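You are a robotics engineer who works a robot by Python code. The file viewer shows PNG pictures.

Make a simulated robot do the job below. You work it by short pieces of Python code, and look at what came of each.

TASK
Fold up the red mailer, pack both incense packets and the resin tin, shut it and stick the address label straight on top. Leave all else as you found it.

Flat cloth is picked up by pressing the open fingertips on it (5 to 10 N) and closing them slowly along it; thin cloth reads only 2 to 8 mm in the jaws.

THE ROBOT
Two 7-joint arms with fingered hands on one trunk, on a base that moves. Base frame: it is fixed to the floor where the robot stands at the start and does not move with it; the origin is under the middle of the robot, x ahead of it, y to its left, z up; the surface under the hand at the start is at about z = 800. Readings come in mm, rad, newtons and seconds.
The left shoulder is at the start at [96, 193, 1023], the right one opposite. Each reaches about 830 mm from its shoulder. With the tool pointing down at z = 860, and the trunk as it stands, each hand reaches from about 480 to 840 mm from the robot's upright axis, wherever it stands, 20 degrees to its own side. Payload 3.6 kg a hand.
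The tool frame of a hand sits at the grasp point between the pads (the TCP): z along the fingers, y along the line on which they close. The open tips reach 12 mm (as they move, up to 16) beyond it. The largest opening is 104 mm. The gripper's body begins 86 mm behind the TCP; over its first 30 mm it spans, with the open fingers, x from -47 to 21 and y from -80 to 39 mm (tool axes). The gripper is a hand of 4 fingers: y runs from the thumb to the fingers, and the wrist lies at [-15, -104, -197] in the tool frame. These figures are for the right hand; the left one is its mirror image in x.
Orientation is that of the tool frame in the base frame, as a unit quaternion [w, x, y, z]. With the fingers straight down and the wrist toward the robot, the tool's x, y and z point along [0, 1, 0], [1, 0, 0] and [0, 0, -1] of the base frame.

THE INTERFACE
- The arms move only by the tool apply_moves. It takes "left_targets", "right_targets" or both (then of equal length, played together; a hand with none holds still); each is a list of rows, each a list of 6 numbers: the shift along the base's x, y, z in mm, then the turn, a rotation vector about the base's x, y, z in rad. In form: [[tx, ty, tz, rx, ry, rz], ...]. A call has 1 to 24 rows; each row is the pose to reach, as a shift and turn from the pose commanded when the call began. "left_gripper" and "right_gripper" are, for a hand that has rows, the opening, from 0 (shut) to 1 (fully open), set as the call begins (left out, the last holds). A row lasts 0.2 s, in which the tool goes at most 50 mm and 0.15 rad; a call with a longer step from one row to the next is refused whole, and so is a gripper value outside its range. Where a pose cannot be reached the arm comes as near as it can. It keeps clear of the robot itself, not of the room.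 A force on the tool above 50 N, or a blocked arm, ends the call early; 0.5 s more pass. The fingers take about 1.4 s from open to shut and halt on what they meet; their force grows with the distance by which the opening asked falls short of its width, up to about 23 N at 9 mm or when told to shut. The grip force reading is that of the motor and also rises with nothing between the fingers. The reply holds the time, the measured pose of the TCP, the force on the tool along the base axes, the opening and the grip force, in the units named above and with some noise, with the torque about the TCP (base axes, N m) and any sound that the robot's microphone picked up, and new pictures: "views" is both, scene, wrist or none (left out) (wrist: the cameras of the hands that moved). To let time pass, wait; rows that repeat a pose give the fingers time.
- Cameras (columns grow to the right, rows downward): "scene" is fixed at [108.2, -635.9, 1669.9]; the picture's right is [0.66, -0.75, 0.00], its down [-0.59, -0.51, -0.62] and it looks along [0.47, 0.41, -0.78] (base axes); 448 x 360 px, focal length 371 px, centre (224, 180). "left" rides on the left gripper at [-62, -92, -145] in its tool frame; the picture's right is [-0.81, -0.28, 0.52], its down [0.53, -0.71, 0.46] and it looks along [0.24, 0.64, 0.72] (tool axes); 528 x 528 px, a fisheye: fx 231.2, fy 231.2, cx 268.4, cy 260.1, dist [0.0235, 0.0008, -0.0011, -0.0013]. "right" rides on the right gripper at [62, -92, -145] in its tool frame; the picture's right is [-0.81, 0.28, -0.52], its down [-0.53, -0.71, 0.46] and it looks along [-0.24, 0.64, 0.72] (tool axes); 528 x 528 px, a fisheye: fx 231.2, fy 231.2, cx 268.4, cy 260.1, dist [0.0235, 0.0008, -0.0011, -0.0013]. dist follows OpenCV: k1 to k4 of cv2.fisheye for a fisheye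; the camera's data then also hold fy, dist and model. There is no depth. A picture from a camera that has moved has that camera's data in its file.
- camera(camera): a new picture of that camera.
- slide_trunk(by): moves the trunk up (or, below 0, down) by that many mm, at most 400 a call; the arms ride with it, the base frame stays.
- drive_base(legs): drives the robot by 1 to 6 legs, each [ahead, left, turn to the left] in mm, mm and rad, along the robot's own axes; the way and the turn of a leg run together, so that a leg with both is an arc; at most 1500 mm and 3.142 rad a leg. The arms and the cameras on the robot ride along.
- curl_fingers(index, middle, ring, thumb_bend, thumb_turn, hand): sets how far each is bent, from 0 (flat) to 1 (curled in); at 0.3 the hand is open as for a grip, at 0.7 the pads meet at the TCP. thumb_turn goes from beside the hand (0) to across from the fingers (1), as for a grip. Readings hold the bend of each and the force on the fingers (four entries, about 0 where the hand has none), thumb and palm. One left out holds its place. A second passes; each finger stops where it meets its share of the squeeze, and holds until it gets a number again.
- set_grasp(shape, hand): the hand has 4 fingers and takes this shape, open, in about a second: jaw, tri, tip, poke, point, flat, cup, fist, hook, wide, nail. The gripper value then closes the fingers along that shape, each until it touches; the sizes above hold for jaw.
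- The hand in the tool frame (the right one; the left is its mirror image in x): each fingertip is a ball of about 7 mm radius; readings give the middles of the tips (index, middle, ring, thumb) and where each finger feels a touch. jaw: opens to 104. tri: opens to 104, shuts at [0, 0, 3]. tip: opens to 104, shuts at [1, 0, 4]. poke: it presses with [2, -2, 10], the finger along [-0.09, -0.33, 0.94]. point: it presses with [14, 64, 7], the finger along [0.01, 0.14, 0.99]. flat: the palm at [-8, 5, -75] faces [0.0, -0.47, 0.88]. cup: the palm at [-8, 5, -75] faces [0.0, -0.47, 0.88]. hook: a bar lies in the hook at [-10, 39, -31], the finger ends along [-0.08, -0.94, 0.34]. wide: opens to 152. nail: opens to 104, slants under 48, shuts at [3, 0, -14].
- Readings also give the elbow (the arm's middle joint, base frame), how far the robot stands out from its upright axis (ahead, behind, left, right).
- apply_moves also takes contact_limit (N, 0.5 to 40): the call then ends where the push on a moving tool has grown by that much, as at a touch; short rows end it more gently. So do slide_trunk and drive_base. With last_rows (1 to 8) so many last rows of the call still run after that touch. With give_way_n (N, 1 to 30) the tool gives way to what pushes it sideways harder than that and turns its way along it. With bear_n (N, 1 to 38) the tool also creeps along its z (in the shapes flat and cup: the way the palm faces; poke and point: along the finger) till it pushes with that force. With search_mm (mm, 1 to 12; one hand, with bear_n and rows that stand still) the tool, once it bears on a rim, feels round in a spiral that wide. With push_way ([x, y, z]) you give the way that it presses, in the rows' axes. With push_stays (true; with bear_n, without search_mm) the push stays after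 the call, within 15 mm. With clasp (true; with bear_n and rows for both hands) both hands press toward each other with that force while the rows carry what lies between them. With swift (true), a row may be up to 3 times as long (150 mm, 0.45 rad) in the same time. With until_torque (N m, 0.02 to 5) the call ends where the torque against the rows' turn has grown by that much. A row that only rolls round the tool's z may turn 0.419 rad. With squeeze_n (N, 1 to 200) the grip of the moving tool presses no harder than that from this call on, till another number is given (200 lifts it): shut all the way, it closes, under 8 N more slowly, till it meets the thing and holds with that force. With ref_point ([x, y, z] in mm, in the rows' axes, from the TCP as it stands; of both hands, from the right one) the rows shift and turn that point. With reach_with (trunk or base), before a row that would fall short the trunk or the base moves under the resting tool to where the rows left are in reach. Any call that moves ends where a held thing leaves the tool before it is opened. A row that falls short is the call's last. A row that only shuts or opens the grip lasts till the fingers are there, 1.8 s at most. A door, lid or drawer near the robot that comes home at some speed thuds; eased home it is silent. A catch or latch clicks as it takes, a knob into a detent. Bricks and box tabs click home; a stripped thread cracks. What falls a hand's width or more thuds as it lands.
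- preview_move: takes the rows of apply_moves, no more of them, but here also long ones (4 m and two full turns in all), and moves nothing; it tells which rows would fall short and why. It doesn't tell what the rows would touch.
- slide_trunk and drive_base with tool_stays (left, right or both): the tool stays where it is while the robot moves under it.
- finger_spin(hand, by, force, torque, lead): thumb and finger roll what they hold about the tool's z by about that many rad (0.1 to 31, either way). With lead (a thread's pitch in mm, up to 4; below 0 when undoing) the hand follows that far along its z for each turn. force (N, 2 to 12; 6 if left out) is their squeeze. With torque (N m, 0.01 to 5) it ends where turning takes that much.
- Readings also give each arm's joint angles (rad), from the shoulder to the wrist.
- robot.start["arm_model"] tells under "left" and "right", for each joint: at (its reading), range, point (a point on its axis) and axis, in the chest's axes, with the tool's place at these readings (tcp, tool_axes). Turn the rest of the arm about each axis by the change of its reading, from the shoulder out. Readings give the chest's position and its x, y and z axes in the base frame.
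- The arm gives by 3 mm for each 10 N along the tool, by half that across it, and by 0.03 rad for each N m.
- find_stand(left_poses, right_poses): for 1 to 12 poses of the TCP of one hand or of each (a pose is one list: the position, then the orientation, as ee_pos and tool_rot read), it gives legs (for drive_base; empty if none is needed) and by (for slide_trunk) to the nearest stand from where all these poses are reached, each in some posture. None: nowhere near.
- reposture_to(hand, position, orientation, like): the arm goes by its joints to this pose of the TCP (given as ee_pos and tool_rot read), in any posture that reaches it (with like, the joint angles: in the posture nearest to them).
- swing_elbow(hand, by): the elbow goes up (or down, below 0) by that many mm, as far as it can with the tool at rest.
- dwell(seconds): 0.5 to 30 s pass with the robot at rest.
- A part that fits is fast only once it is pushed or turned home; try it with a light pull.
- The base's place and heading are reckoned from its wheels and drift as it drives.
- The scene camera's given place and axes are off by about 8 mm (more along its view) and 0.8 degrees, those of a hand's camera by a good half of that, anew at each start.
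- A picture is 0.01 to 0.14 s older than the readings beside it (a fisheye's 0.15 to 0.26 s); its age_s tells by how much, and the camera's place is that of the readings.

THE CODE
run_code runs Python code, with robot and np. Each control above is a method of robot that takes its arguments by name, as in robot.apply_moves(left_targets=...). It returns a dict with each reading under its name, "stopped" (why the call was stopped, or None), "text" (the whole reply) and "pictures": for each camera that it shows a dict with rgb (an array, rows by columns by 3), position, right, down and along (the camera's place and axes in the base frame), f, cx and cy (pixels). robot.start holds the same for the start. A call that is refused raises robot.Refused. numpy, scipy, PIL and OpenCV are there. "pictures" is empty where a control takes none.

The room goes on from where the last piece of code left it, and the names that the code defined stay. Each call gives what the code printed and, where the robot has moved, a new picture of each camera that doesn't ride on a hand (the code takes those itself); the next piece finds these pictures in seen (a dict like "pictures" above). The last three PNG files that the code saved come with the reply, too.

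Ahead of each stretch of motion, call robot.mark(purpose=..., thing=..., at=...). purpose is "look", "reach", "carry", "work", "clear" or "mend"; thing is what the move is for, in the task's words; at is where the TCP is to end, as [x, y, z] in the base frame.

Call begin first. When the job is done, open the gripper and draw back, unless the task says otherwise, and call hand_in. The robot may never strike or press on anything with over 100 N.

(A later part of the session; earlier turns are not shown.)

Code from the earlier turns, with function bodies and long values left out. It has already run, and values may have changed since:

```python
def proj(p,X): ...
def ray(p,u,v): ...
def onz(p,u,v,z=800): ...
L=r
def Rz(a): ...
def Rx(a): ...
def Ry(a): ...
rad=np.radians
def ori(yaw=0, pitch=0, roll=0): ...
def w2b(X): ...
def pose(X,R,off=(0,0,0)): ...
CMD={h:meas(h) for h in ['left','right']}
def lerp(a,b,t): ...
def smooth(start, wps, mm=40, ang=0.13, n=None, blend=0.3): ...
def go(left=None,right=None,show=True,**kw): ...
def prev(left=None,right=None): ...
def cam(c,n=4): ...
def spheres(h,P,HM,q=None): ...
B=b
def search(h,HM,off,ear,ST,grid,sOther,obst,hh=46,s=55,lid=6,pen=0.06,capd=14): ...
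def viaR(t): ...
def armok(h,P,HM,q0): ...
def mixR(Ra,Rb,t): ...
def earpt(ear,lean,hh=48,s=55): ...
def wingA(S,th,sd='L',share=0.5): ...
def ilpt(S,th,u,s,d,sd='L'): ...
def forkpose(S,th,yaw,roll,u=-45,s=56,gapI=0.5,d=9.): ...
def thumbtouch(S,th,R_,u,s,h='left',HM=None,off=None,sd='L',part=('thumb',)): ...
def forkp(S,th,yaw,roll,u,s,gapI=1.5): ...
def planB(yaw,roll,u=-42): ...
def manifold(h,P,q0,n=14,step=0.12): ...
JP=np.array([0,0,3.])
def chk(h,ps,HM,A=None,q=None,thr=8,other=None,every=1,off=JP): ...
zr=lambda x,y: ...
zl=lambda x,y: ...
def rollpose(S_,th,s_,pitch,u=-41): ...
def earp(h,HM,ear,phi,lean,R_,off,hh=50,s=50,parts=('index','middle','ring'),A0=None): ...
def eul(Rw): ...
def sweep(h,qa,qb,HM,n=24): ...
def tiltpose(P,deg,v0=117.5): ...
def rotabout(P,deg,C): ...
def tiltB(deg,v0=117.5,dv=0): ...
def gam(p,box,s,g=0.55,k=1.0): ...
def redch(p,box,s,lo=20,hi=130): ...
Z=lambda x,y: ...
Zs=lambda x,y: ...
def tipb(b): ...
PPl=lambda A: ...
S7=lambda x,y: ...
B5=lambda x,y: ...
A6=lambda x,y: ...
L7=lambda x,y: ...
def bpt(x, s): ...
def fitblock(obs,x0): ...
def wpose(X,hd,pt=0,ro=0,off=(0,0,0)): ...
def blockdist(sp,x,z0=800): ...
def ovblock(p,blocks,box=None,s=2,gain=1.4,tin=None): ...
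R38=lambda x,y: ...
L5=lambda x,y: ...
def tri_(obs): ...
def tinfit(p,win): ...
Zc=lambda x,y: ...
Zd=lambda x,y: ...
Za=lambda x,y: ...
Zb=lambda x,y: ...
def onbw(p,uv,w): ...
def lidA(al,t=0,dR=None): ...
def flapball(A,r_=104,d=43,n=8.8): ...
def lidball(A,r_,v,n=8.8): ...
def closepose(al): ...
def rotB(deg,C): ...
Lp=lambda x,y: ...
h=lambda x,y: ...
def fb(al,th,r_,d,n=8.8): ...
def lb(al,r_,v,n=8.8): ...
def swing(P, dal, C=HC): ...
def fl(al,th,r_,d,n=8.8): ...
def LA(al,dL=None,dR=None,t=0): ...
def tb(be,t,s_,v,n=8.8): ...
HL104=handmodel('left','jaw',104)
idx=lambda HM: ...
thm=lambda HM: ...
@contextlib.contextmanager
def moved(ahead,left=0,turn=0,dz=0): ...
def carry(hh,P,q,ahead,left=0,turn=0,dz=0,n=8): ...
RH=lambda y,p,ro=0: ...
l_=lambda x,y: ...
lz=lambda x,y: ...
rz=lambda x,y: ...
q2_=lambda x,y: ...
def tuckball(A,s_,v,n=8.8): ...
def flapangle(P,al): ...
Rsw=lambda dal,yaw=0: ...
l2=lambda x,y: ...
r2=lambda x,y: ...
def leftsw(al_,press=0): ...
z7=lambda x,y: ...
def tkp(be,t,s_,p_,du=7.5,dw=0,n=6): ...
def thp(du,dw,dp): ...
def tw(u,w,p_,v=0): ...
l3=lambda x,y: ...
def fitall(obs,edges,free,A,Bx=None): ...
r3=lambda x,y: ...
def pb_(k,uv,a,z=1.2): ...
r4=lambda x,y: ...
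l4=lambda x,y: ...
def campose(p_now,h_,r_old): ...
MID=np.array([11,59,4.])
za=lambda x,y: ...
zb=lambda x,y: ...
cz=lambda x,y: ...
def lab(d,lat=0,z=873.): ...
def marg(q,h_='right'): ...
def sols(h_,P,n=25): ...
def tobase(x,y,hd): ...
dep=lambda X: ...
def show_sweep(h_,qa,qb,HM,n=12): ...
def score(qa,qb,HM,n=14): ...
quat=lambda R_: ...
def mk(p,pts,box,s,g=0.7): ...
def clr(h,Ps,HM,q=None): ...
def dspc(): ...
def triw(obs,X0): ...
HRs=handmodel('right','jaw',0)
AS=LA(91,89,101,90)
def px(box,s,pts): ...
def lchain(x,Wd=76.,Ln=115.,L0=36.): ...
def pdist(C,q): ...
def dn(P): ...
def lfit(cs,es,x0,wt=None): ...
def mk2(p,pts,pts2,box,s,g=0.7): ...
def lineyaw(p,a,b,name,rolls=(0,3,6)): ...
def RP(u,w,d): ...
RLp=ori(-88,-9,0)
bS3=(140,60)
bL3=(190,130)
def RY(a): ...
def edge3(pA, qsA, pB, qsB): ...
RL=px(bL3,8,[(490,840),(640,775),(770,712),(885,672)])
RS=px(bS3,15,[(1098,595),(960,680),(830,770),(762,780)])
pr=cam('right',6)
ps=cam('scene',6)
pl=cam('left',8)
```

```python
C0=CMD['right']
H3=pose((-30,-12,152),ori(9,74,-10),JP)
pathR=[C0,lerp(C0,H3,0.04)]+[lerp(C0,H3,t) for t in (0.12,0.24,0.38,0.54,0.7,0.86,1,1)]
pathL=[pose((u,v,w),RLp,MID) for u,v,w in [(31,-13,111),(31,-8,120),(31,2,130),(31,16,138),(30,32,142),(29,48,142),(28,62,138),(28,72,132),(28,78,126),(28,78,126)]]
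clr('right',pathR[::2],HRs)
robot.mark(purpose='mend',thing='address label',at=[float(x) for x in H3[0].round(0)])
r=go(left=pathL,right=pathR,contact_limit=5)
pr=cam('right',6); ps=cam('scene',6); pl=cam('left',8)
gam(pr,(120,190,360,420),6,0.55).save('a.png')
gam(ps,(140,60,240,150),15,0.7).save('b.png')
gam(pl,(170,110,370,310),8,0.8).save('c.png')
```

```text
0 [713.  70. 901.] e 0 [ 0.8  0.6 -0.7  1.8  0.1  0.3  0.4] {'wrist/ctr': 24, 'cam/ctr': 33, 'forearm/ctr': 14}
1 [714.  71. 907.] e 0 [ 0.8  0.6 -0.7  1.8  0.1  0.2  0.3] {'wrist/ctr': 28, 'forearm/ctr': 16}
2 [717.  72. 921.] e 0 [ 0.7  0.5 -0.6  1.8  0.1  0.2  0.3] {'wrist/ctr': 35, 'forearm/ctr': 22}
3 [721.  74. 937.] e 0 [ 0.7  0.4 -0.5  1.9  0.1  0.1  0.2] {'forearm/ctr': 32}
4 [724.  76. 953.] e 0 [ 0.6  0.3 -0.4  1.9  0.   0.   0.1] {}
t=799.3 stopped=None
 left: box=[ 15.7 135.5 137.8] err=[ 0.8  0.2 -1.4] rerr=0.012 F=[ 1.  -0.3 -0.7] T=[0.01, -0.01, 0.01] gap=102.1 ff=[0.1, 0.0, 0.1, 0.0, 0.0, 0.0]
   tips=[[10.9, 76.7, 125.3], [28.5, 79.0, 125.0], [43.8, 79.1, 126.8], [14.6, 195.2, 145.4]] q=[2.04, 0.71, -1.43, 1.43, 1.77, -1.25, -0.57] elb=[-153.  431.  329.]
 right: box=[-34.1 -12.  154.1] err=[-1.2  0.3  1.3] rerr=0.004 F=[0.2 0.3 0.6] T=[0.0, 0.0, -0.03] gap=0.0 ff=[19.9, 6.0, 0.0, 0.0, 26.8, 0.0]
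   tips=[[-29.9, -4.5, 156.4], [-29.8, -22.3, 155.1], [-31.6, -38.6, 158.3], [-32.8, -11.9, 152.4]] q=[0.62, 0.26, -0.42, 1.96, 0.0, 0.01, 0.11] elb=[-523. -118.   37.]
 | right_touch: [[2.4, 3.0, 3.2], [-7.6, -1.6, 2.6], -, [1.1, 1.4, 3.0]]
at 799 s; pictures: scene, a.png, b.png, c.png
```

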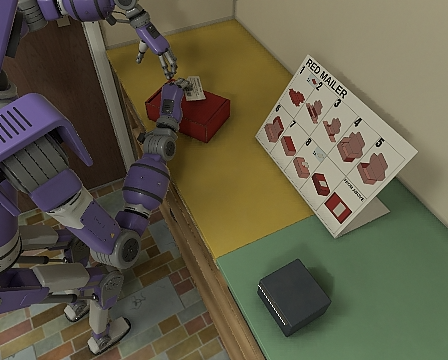

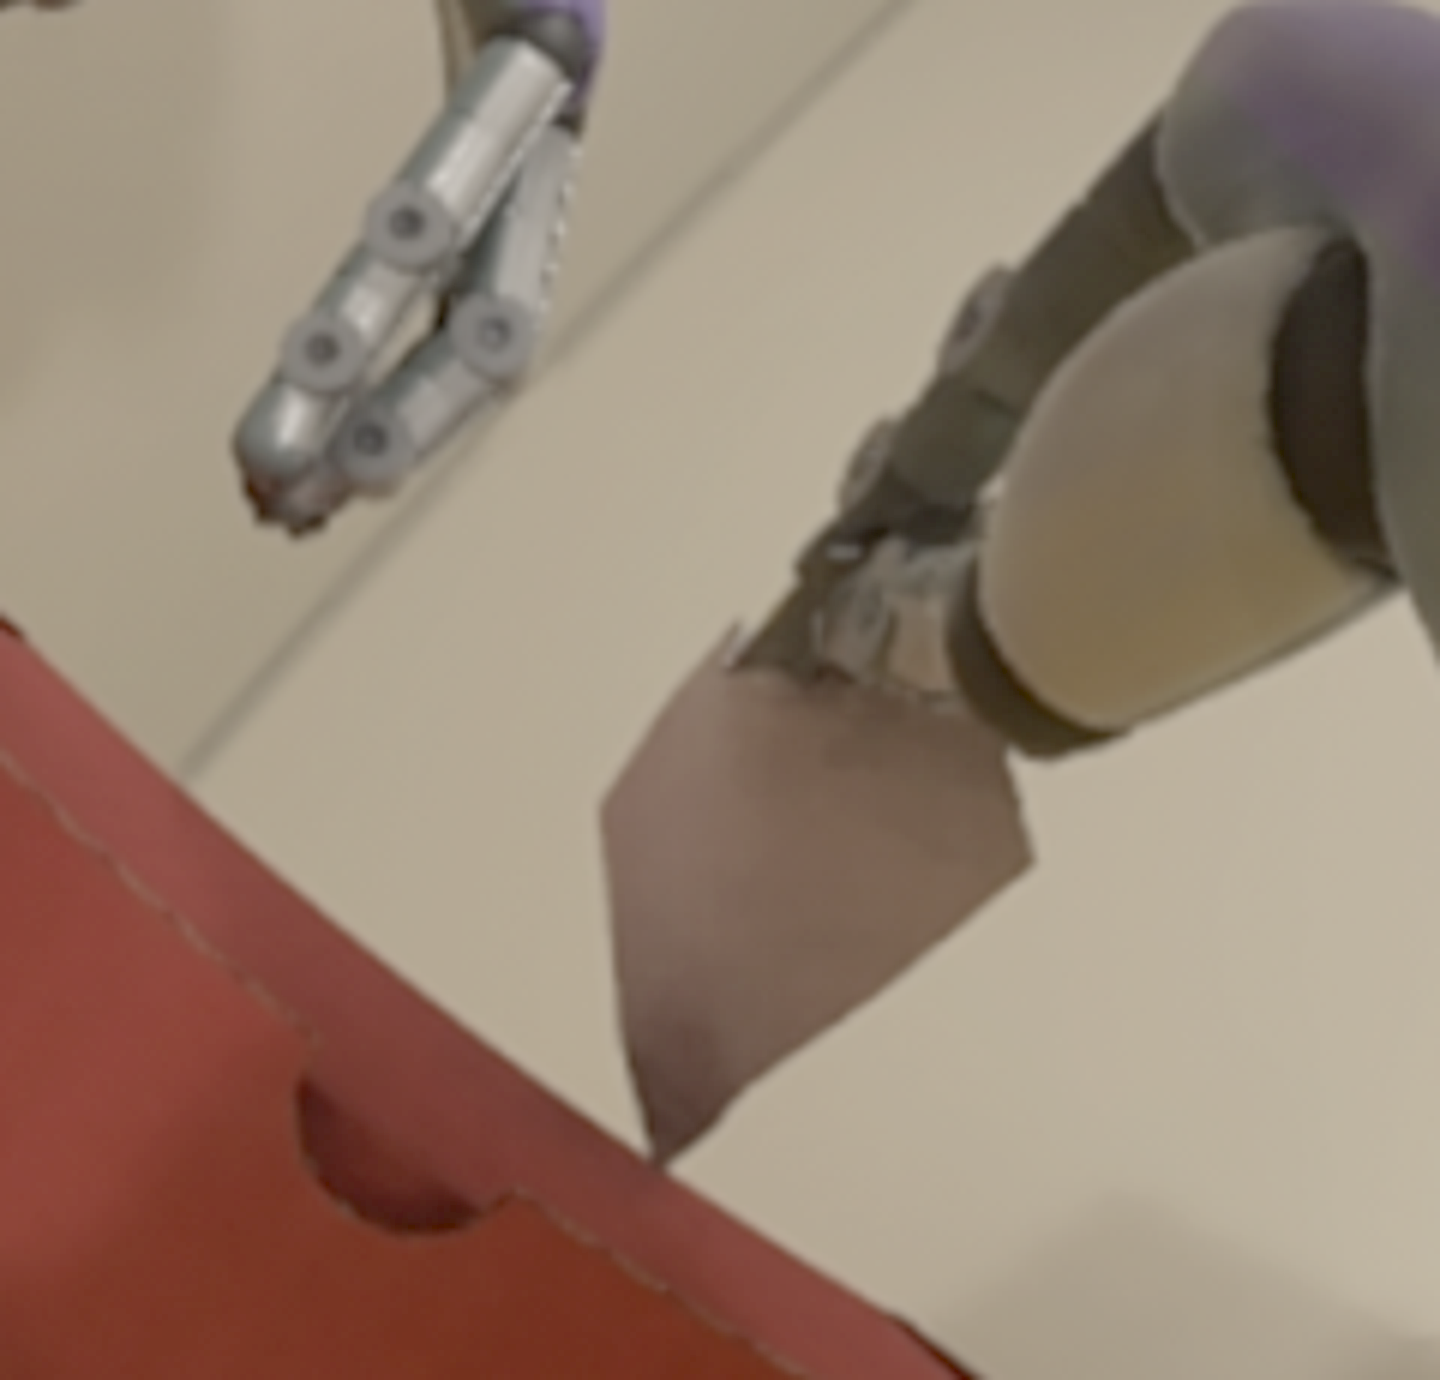

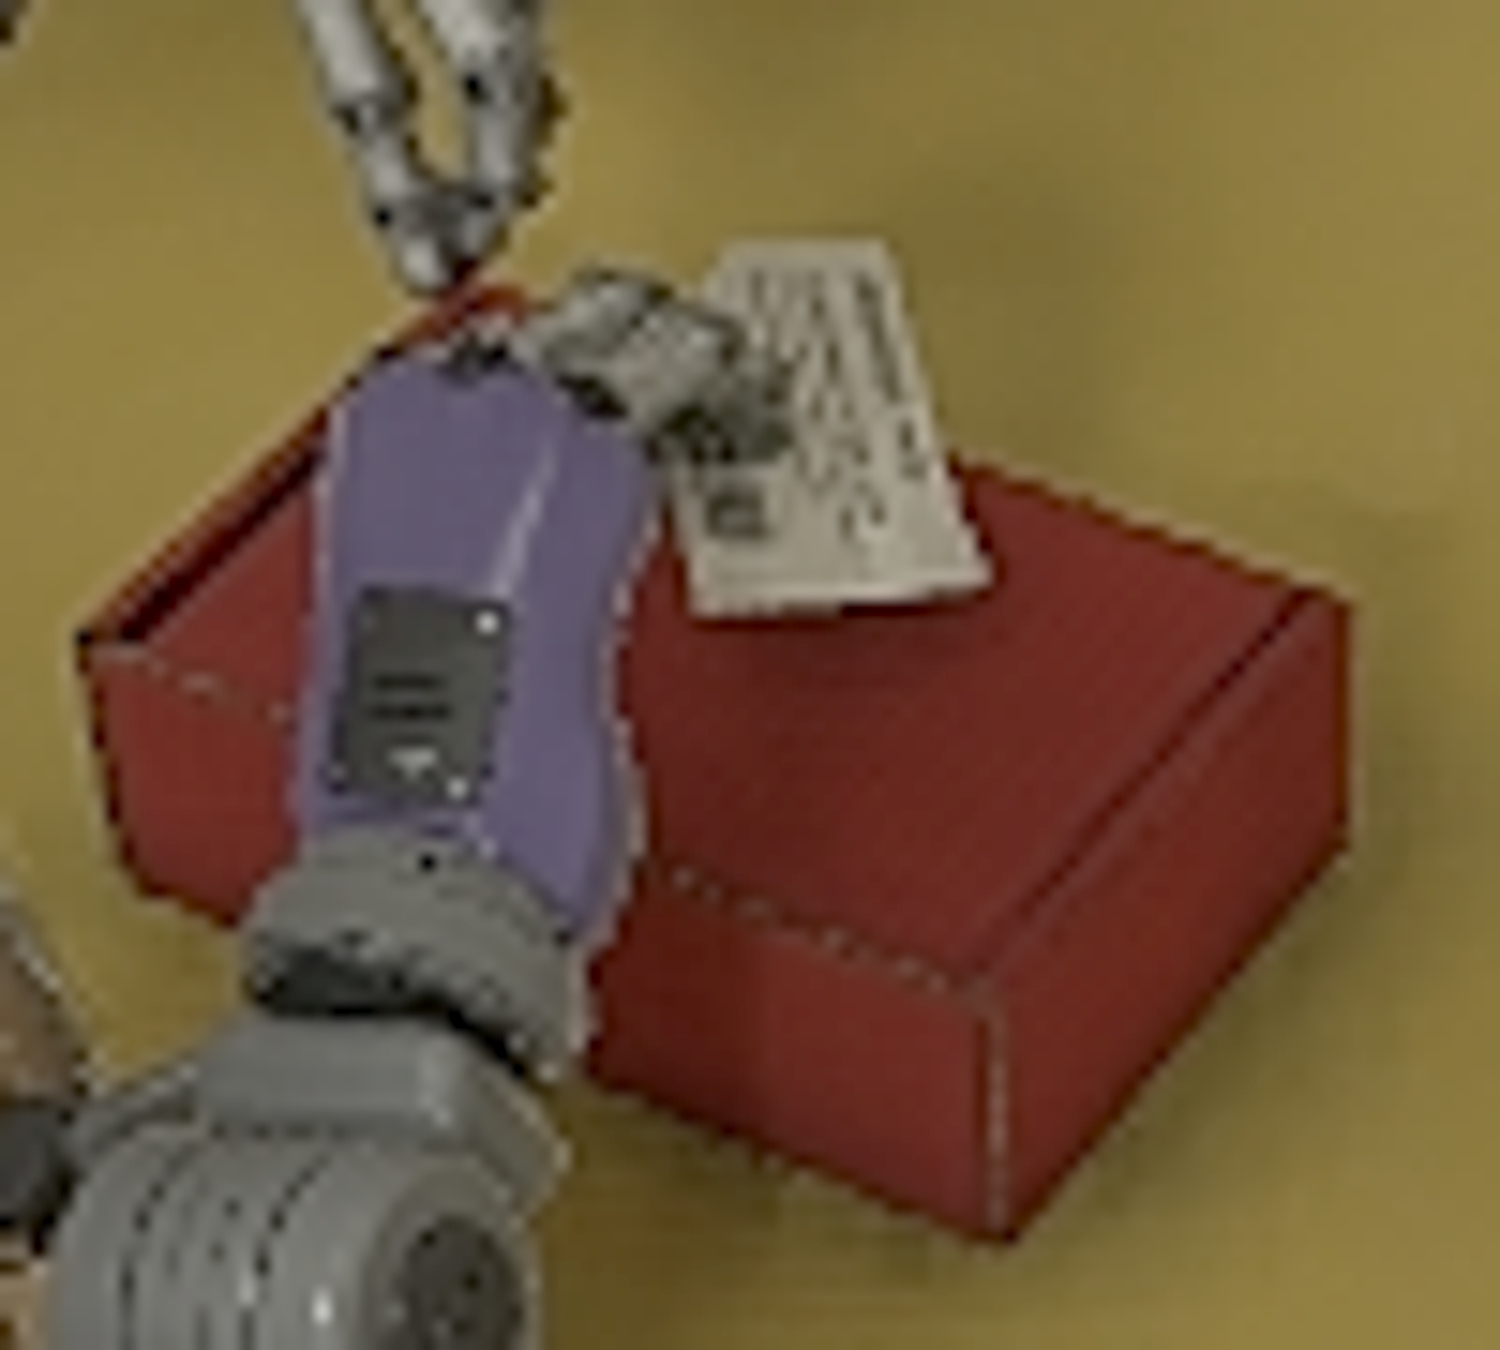

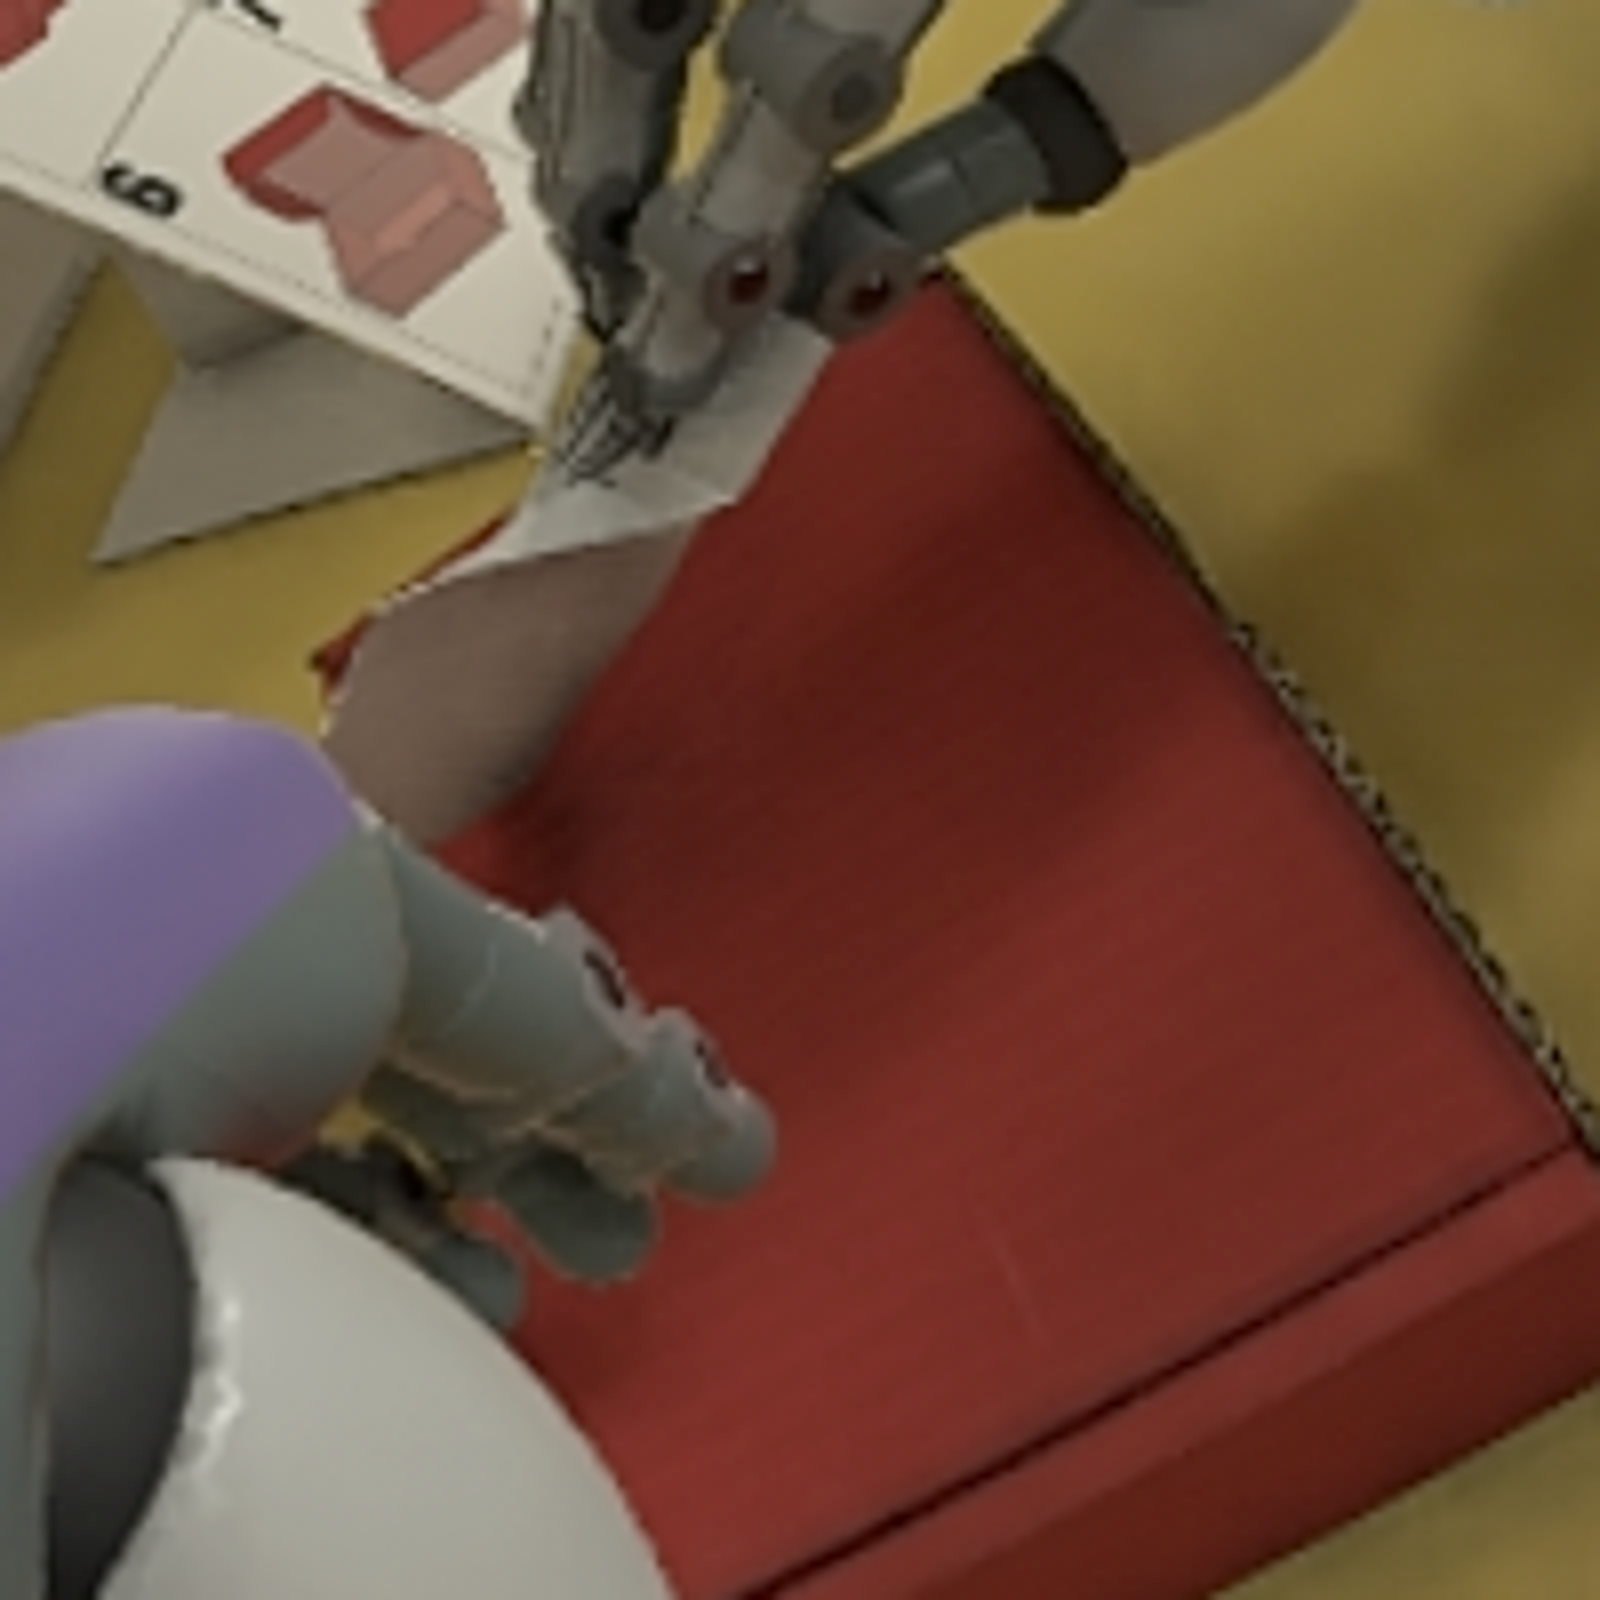

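```python
bR4=(120,190)
for nm,a,b in [('FR',(658,1168),(997,582)),('FL',(600,808),(885,240)),('NR',(1037,860),(695,617))]:
    print(nm,tri_([(pr,px(bR4,6,[a])[0]),(ps,px(bS3,15,[b])[0])]))
print(r['right_gripper_force'],r['right_fingertips'],r['right_bend'])
```

```text
FR (array([ 39.5, -46. ,  74. ]), np.float64(0.4))
FL (array([ 72.7,  -1.7, 123.1]), np.float64(0.4))
NR (array([-61.6, -38.2, 130.1]), np.float64(0.1))
20.0 [[6.3, 4.8, 4.2], [-10.8, -0.1, 2.8], [-27.0, -0.9, -1.5], [0.2, -1.3, 1.7]] [0.7, 0.72, 0.72, 0.71, 1.0]
at 799 s; pictures: none, as the robot has not moved
```

```python
C0=CMD['right']
H4=pose((-30,-12,162),ori(7,78,-8),JP)
r=go(right=[lerp(C0,H4,t) for t in (0.2,0.45,0.7,0.9,1,1,1)],squeeze_n=6)
print(r['right_gripper_force'],r['right_fingertips'],r['right_bend'])
pr=cam('right',6); ps=cam('scene',6); pl=cam('left',8)
gam(pr,(120,190,360,420),6,0.55).save('a.png')
gam(ps,(140,60,240,150),15,0.7).save('b.png')
gam(pl,(170,110,370,310),8,0.8).save('c.png')
```

```text
t=800.8 stopped=None
 left: box=[ 15.7 135.5 137.8] err=[ 0.8  0.2 -1.4] rerr=0.012 F=[0.  0.2 0.1] T=[0.0, 0.02, 0.01] gap=102.1 ff=[0.0, 0.0, 0.0, 0.0, 0.0, 0.1]
   tips=[[10.9, 76.7, 125.3], [28.5, 79.0, 125.0], [43.8, 79.1, 126.8], [14.6, 195.2, 145.4]] q=[2.04, 0.71, -1.43, 1.43, 1.77, -1.25, -0.57] elb=[-153.  431.  329.]
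 right: box=[-36.7 -11.3 163.9] err=[-3.8  0.9  1.3] rerr=0.007 F=[0.1 0.3 0.1] T=[-0.01, -0.02, 0.0] gap=0.0 ff=[8.9, 3.0, 0.0, 0.0, 10.8, 0.0]
   tips=[[-30.7, -5.0, 166.7], [-29.8, -21.7, 167.2], [-33.8, -38.6, 167.2], [-35.1, -12.1, 159.9]] q=[0.59, 0.19, -0.38, 1.94, -0.01, 0.08, 0.09] elb=[-526.  -99.   35.]
 | left_mean force: [-0.38, -0.21, -0.13]
 | right_mean force: [-0.05, -0.2, -0.46]
 | right_touch: [[1.9, 2.5, 3.3], [-6.0, 0.5, 3.6], -, [1.0, 0.5, 3.6]]
6.3 [[5.1, 4.9, 5.8], [-11.5, 2.9, 5.2], [-27.6, -0.6, -0.2], [-0.4, -3.7, 2.4]] [0.69, 0.71, 0.72, 0.7, 1.0]
at 801 s; pictures: scene, a.png, b.png, c.png
```

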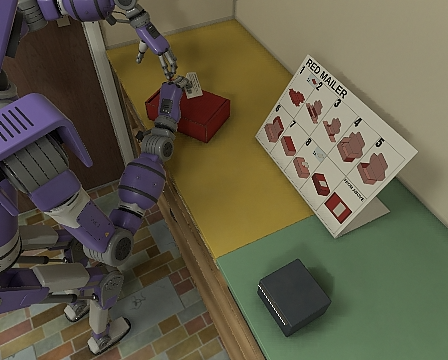

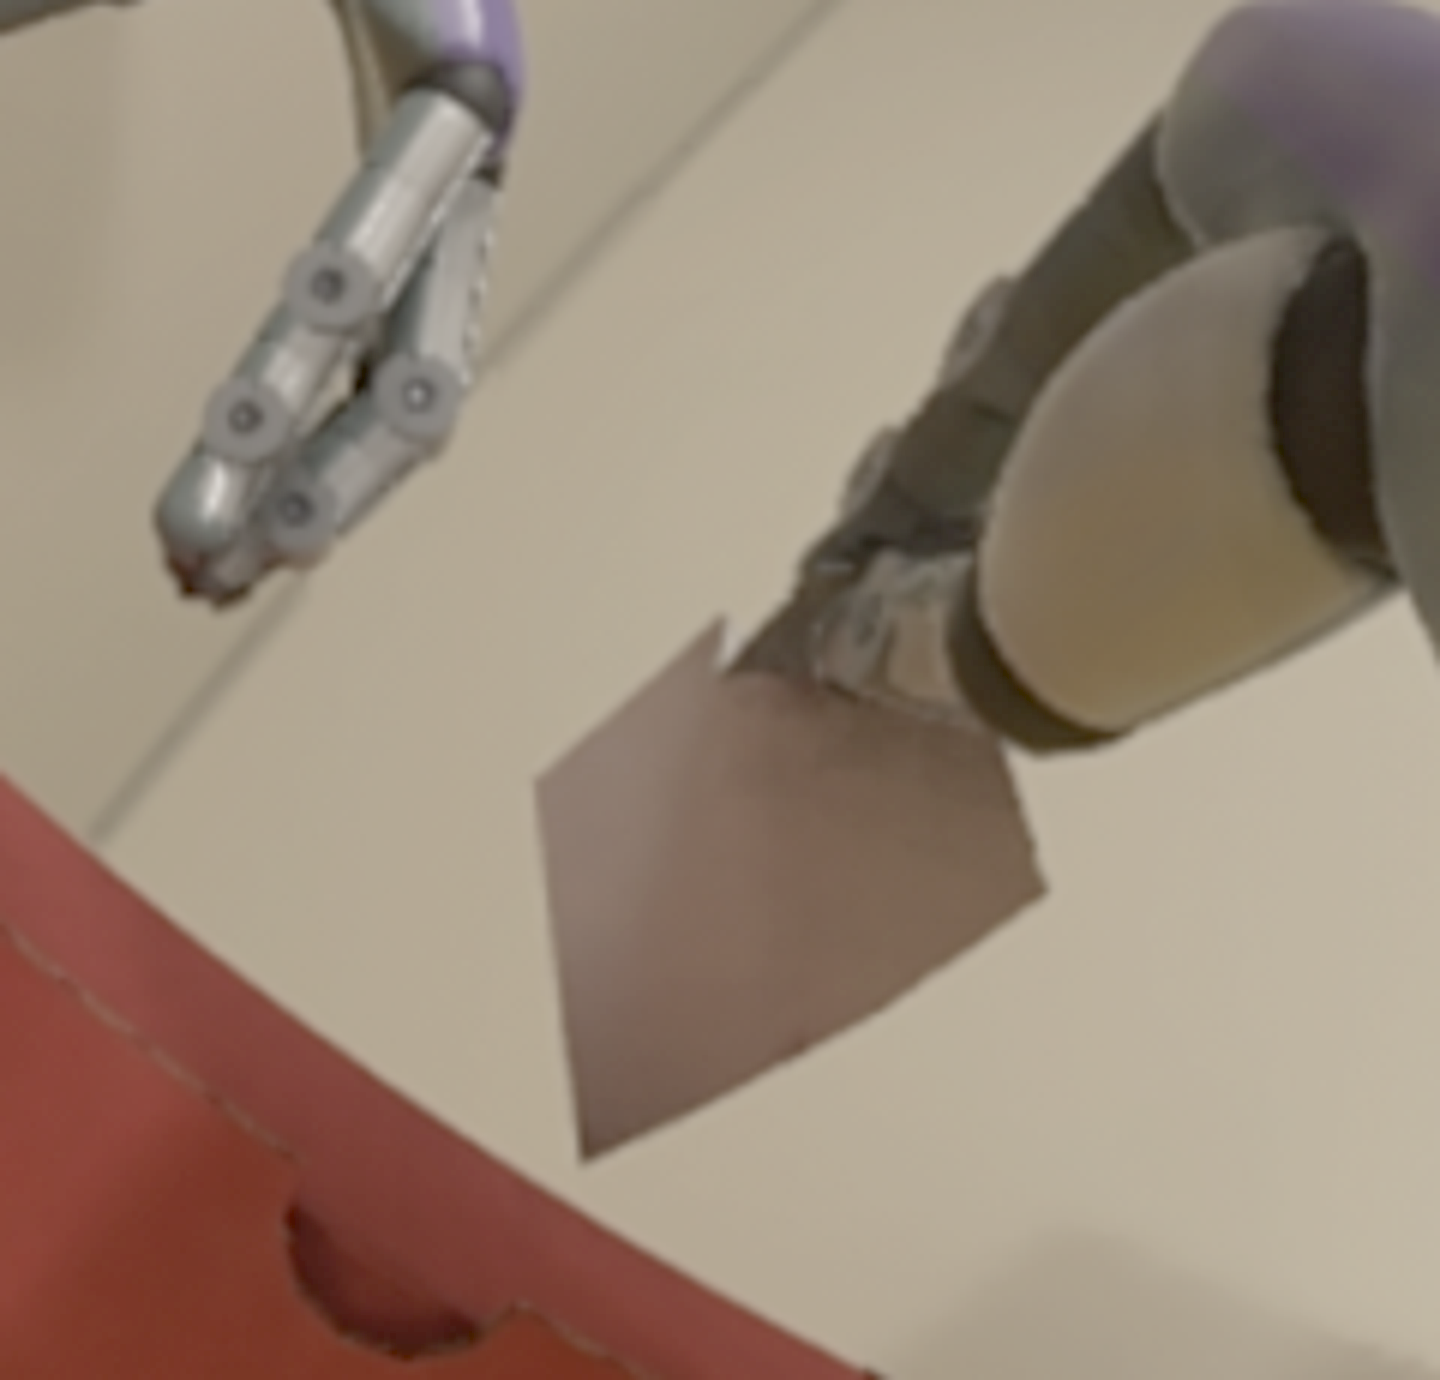

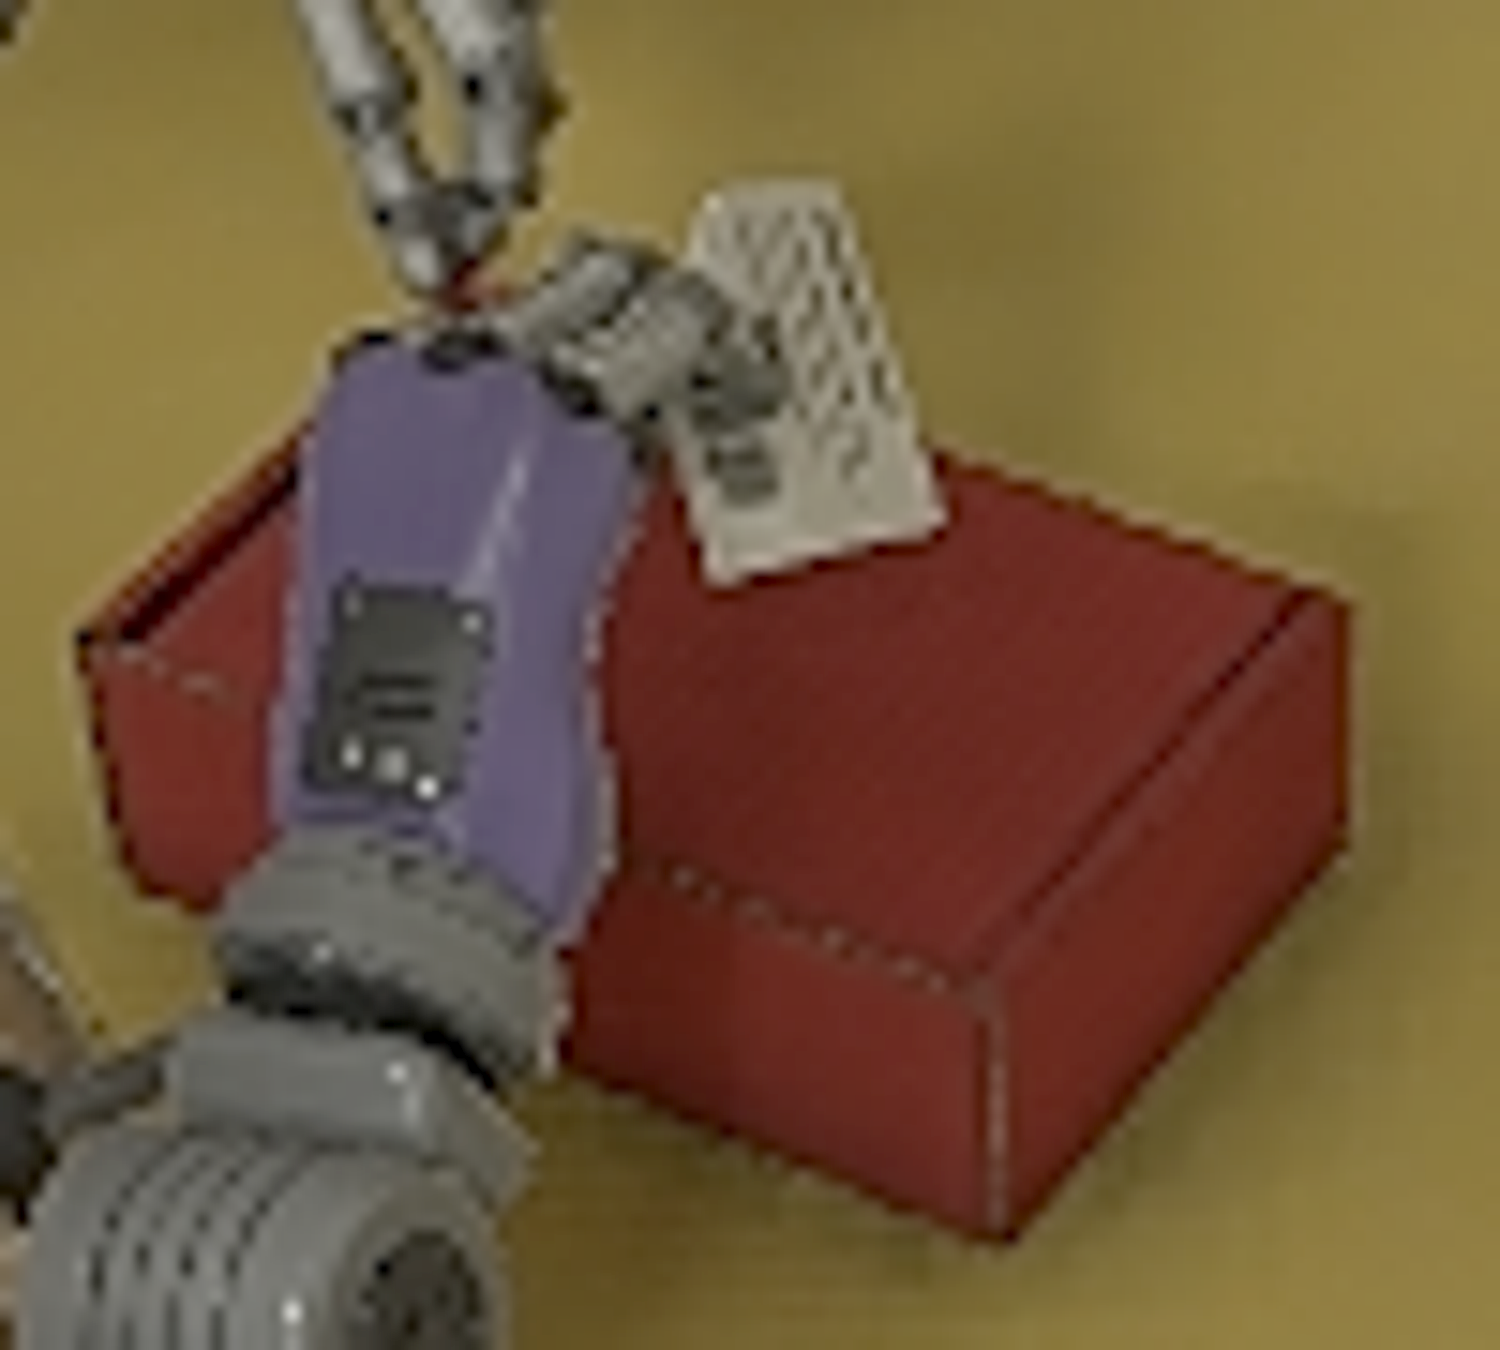

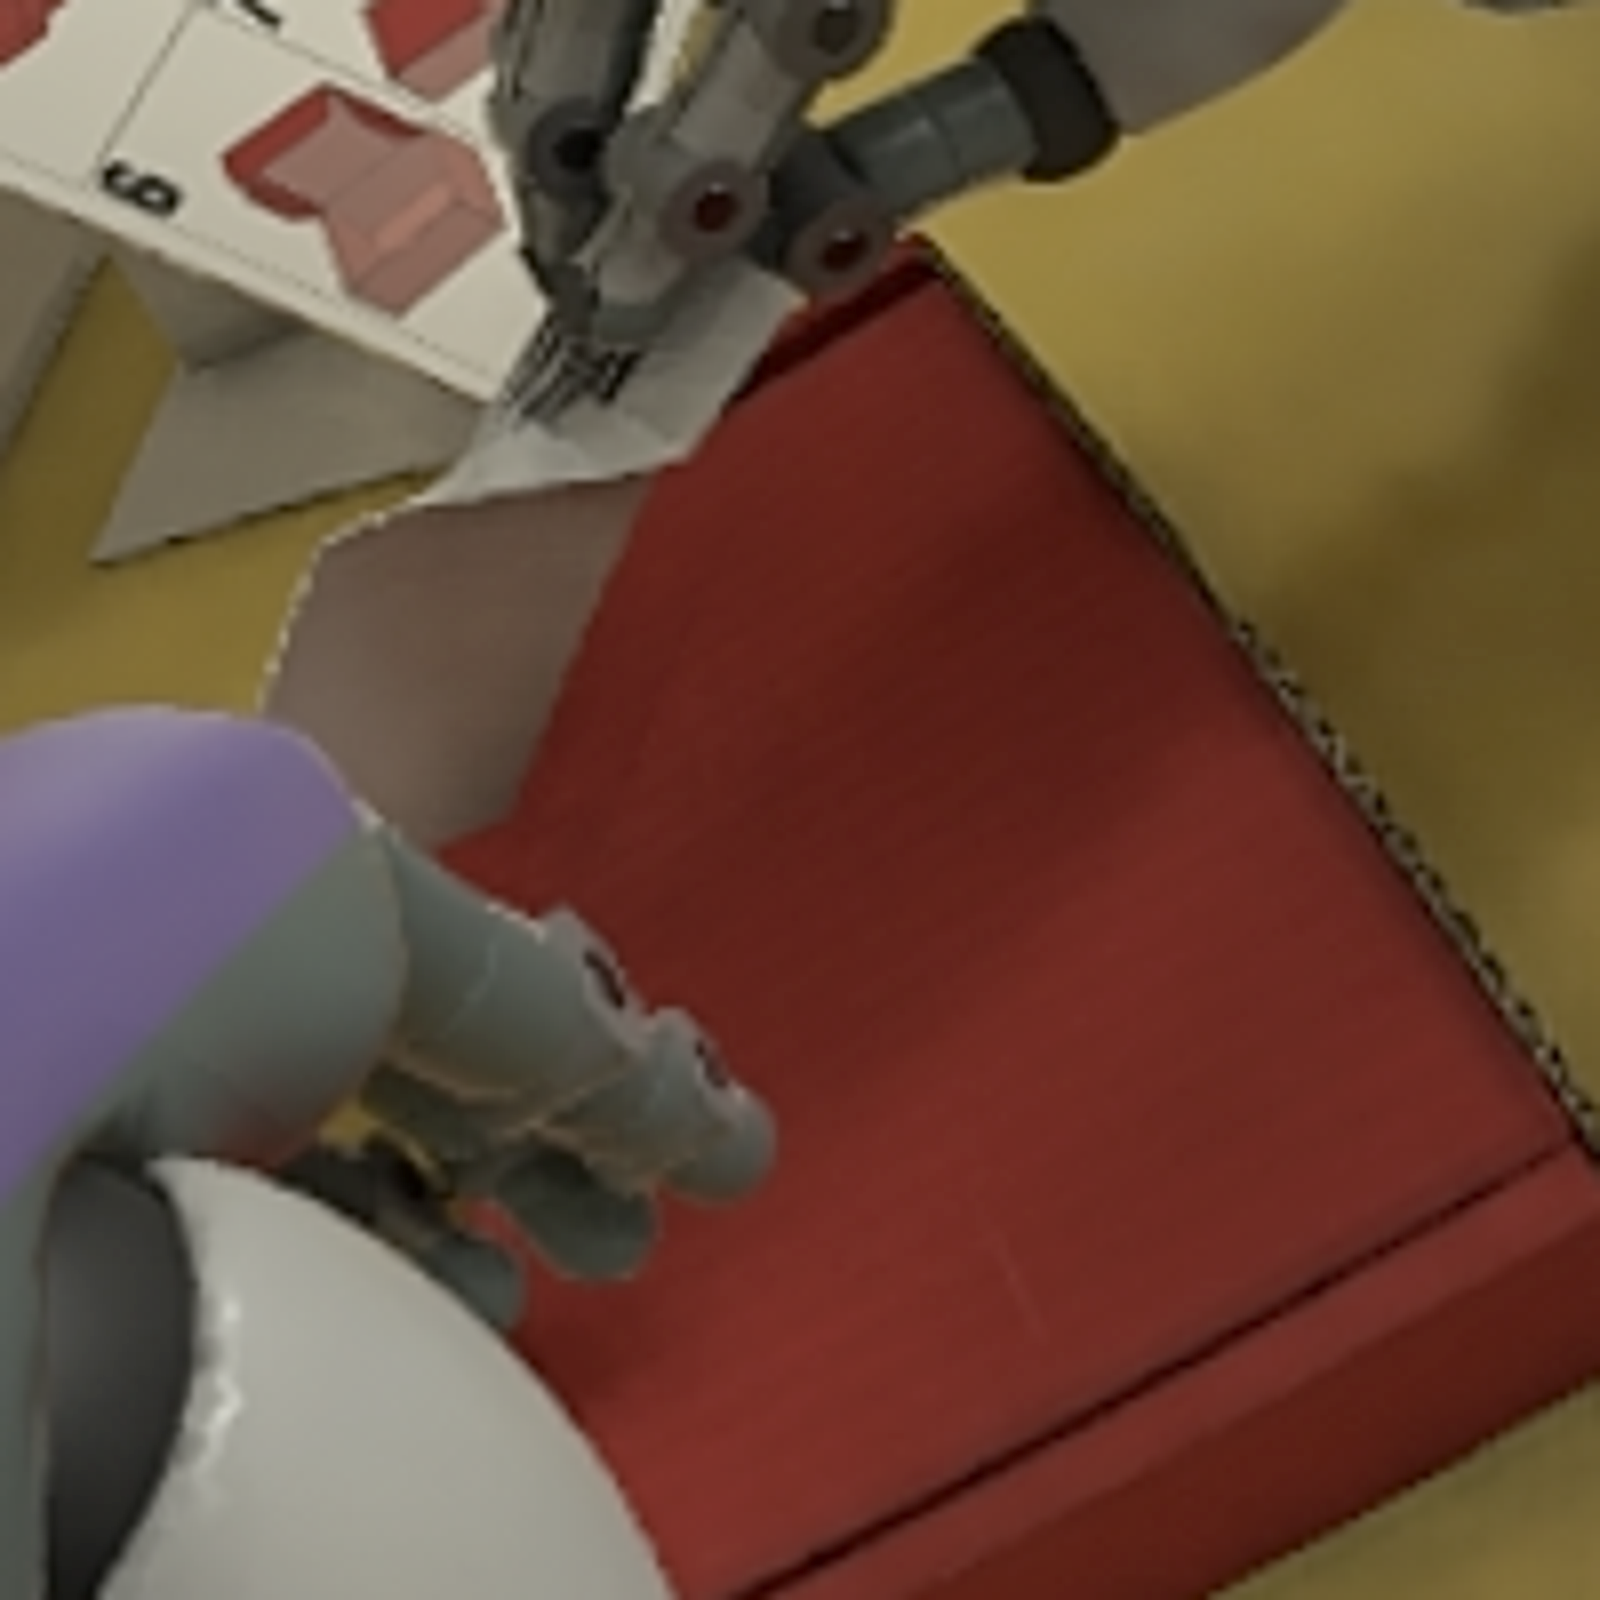

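```python
Kp={}
for nm,a,b in [('FR',(583,1165),(950,520)),('FL',(533,780),(835,180)),('NR',(1050,888),(715,588))]:
    X,e=tri_([(pr,px(bR4,6,[a])[0]),(ps,px(bS3,15,[b])[0])]); Kp[nm]=X; print(nm,X,e)
X,e=tri_([(pr,px(bR4,6,[(583,1165)])[0]),(pl,px((170,110),8,[(510,820)])[0])]); print('FR L/R',X,e)
X,e=tri_([(pr,px(bR4,6,[(727,615)])[0]),(pl,px((170,110),8,[(325,545)])[0]),(ps,px(bS3,15,[(722,188)])[0])]); print('Lkink',X,e); Kp['LK']=X
X,e=tri_([(pr,px(bR4,6,[(722,672)])[0]),(pl,px((170,110),8,[(690,455)])[0])]); print('Ltab far',X,e)
X,e=tri_([(pr,px(bR4,6,[(845,572)])[0]),(pl,px((170,110),8,[(808,300)])[0])]); print('NL',X,e)
print('right edge',edge3(pr,px(bR4,6,[(970,945),(885,1005),(750,1080)]),ps,px(bS3,15,[(715,588),(830,553),(950,520)])) if False else '')
C0=CMD['right']; J=w2b(C0[0]+C0[1]@JP); print('J',J)
lat=Kp['FL']-Kp['FR']; lon=Kp['FR']-Kp['NR']; print(np.linalg.norm(lat),lat/np.linalg.norm(lat),np.linalg.norm(lon),lon/np.linalg.norm(lon))
# near edge: plane through the right camera
n=Rz(-B[3])@np.cross(ray(pr,*px(bR4,6,[(1050,888)])[0]),ray(pr,*px(bR4,6,[(1000,738)])[0])); n/=np.linalg.norm(n)
n2=Rz(-B[3])@np.cross(ray(ps,*px(bS3,15,[(715,588)])[0]),ray(ps,*px(bS3,15,[(660,420)])[0])); n2/=np.linalg.norm(n2)
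d=np.cross(n,n2); d/=np.linalg.norm(d); print('near edge dir',d,n@n2)
n3=Rz(-B[3])@np.cross(ray(pr,*px(bR4,6,[(1050,888)])[0]),ray(pr,*px(bR4,6,[(885,1005)])[0])); n3/=np.linalg.norm(n3)
n4=Rz(-B[3])@np.cross(ray(ps,*px(bS3,15,[(715,588)])[0]),ray(ps,*px(bS3,15,[(830,553)])[0])); n4/=np.linalg.norm(n4)
d2=np.cross(n3,n4); d2/=np.linalg.norm(d2); print('right edge dir',d2,n3@n4, d@d2)
```

```text
FR [ 41.6 -34.6  82.3] 0.2
FL [ 69.1   9.2 137.7] 0.1
NR [-59.6 -41.6 138.2] 0.2
FR L/R [ 38.6 -33.5  81.8] 0.8
Lkink [ 14.4   1.4 168.7] 0.9
Ltab far [-26.5   0.4 146.7] 1.4
NL [-50.7  -2.  156.9] 3.9
right edge 
J [-30. -12. 162.]
75.78819169237381 [0.3629 0.5779 0.731 ] 115.82422026502056 [ 0.8737  0.0604 -0.4826]
near edge dir [0.3881 0.5714 0.7231] 0.20834992061492347
right edge dir [-0.9122  0.035   0.4082] -0.8688465760628461 -0.03892489244422977
at 801 s; pictures: none, as the robot has not moved
```

```python
def frame(lon,lat):
    lat=np.array(lat,float); lat/=np.linalg.norm(lat); lon=np.array(lon,float); lon-=lat*(lat@lon); lon/=np.linalg.norm(lon); return np.c_[lon,lat,np.cross(lon,lat)]
F0=frame((0.905,-0.02,-0.42),(0.375,0.574,0.728)); Rb=Rz(-B[3])@C0[1]; TT=Rb.T@F0   # tile frame in the tool frame
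print(TT.round(2))
def RT(th,yaw=-0.9,roll=0): return Rz(rad(yaw))@Rx(rad(roll))@Ry(rad(th))@TT.T
H5=pose((-32,-7,152),RT(22),JP); print(RT(22).round(2))
pth=smooth(C0,[H5],mm=20,ang=0.11); print(len(pth))
q=clr('right',pth[1::2]+[H5],HRs)
spL=spheres('left',CMD['left'],HL104,np.array(L['left_joint angles']))
chk('right',[H5,pose((-40,-7,108),RT(32),JP)],HRs,AS,q=q,thr=25,other=spL)
prev(right=pth+[pose((-40,-7,108),RT(32),JP)])
```

```text
[[-0.08  0.42 -0.91]
 [-0.26  0.87  0.42]
 [ 0.96  0.27  0.04]]
[[-0.41 -0.07  0.91]
 [ 0.42  0.87  0.25]
 [-0.81  0.49 -0.33]]
9
0 [723.  77. 960.] e 0 [ 0.7  0.4 -0.5  1.9 -0.   0.1  0.1] {'forearm/ctr': 33}
1 [723.  78. 958.] e 0 [ 0.8  0.6 -0.6  1.9 -0.   0.1  0.1] {}
2 [722.  79. 956.] e 0 [ 1.   0.7 -0.8  1.9 -0.   0.2  0.2] {}
3 [722.  79. 954.] e 0 [ 1.3  0.8 -1.   1.9 -0.1  0.2  0.2] {}
4 [721.  80. 953.] e 0 [ 1.4  0.9 -1.2  1.9 -0.1  0.2  0.3] {}
  0 [-32.  -7. 152.] e 0 [ 1.4  0.9 -1.2  1.9 -0.1  0.2  0.3]   75
  1 [-40.  -7. 108.] e 0 [ 1.5  0.9 -1.3  1.8 -0.1  0.2  0.4]  thumb-lid:23 77
every row is in reach
right fingertips at the last pose, as now bent (base frame): [[711.0, 86.0, 906.0], [721.0, 80.0, 917.0], [728.0, 71.0, 929.0], [714.0, 77.0, 908.0]]
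at 801 s; pictures: scene
```

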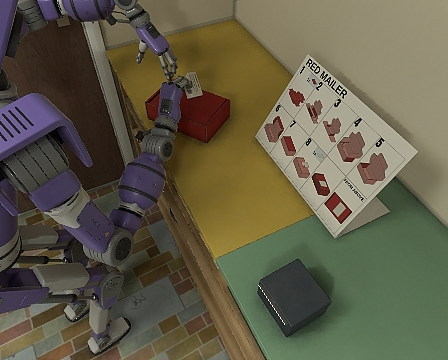

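```python
robot.mark(purpose='mend',thing='address label',at=[float(x) for x in H5[0].round(0)])
r=go(right=pth+[H5,H5])
print(r['right_gripper_force'],r['right_fingertips'],r['right_bend'])
pr=cam('right',6); ps=cam('scene',6); pl=cam('left',8)
gam(pr,(120,190,360,420),6,0.55).save('a.png')
gam(ps,(140,60,240,150),15,0.7).save('b.png')
gam(pl,(170,110,370,310),8,0.8).save('c.png')
```

```text
t=803.1 stopped=None
 left: box=[ 15.7 135.5 137.8] err=[ 0.8  0.2 -1.4] rerr=0.012 F=[-0.4 -0.6 -0.3] T=[0.0, -0.02, -0.01] gap=102.1 ff=[0.1, 0.1, 0.0, 0.1, 0.0, 0.0]
   tips=[[10.9, 76.7, 125.3], [28.5, 79.0, 125.0], [43.8, 79.1, 126.8], [14.6, 195.2, 145.4]] q=[2.04, 0.71, -1.43, 1.43, 1.77, -1.25, -0.57] elb=[-153.  431.  329.]
 right: box=[-37.1  -8.3 153.7] err=[-2.4 -0.5  0.7] rerr=0.006 F=[-0.4  0.1  0.4] T=[-0.01, 0.0, -0.02] gap=0.0 ff=[6.4, 1.7, 0.0, 0.0, 8.0, 0.0]
   tips=[[-35.6, -0.4, 149.9], [-28.0, -9.3, 162.8], [-26.2, -20.6, 175.8], [-35.1, -10.5, 151.5]] q=[1.37, 0.87, -1.15, 1.87, -0.12, 0.2, 0.27] elb=[-455. -302.  201.]
 | left_mean force: [-0.37, 0.2, 0.26]
 | right_mean force: [0.16, -0.21, -0.23]
 | right_touch: [[2.7, 2.6, 2.6], [-6.1, -0.4, 4.0], -, [1.9, 0.6, 3.0]]
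6.1 [[5.8, 4.9, 4.6], [-11.5, 2.9, 5.2], [-27.6, -0.6, -0.2], [0.0, -3.2, 2.0]] [0.69, 0.71, 0.72, 0.7, 1.0]
at 803 s; pictures: scene, a.png, b.png, c.png
```

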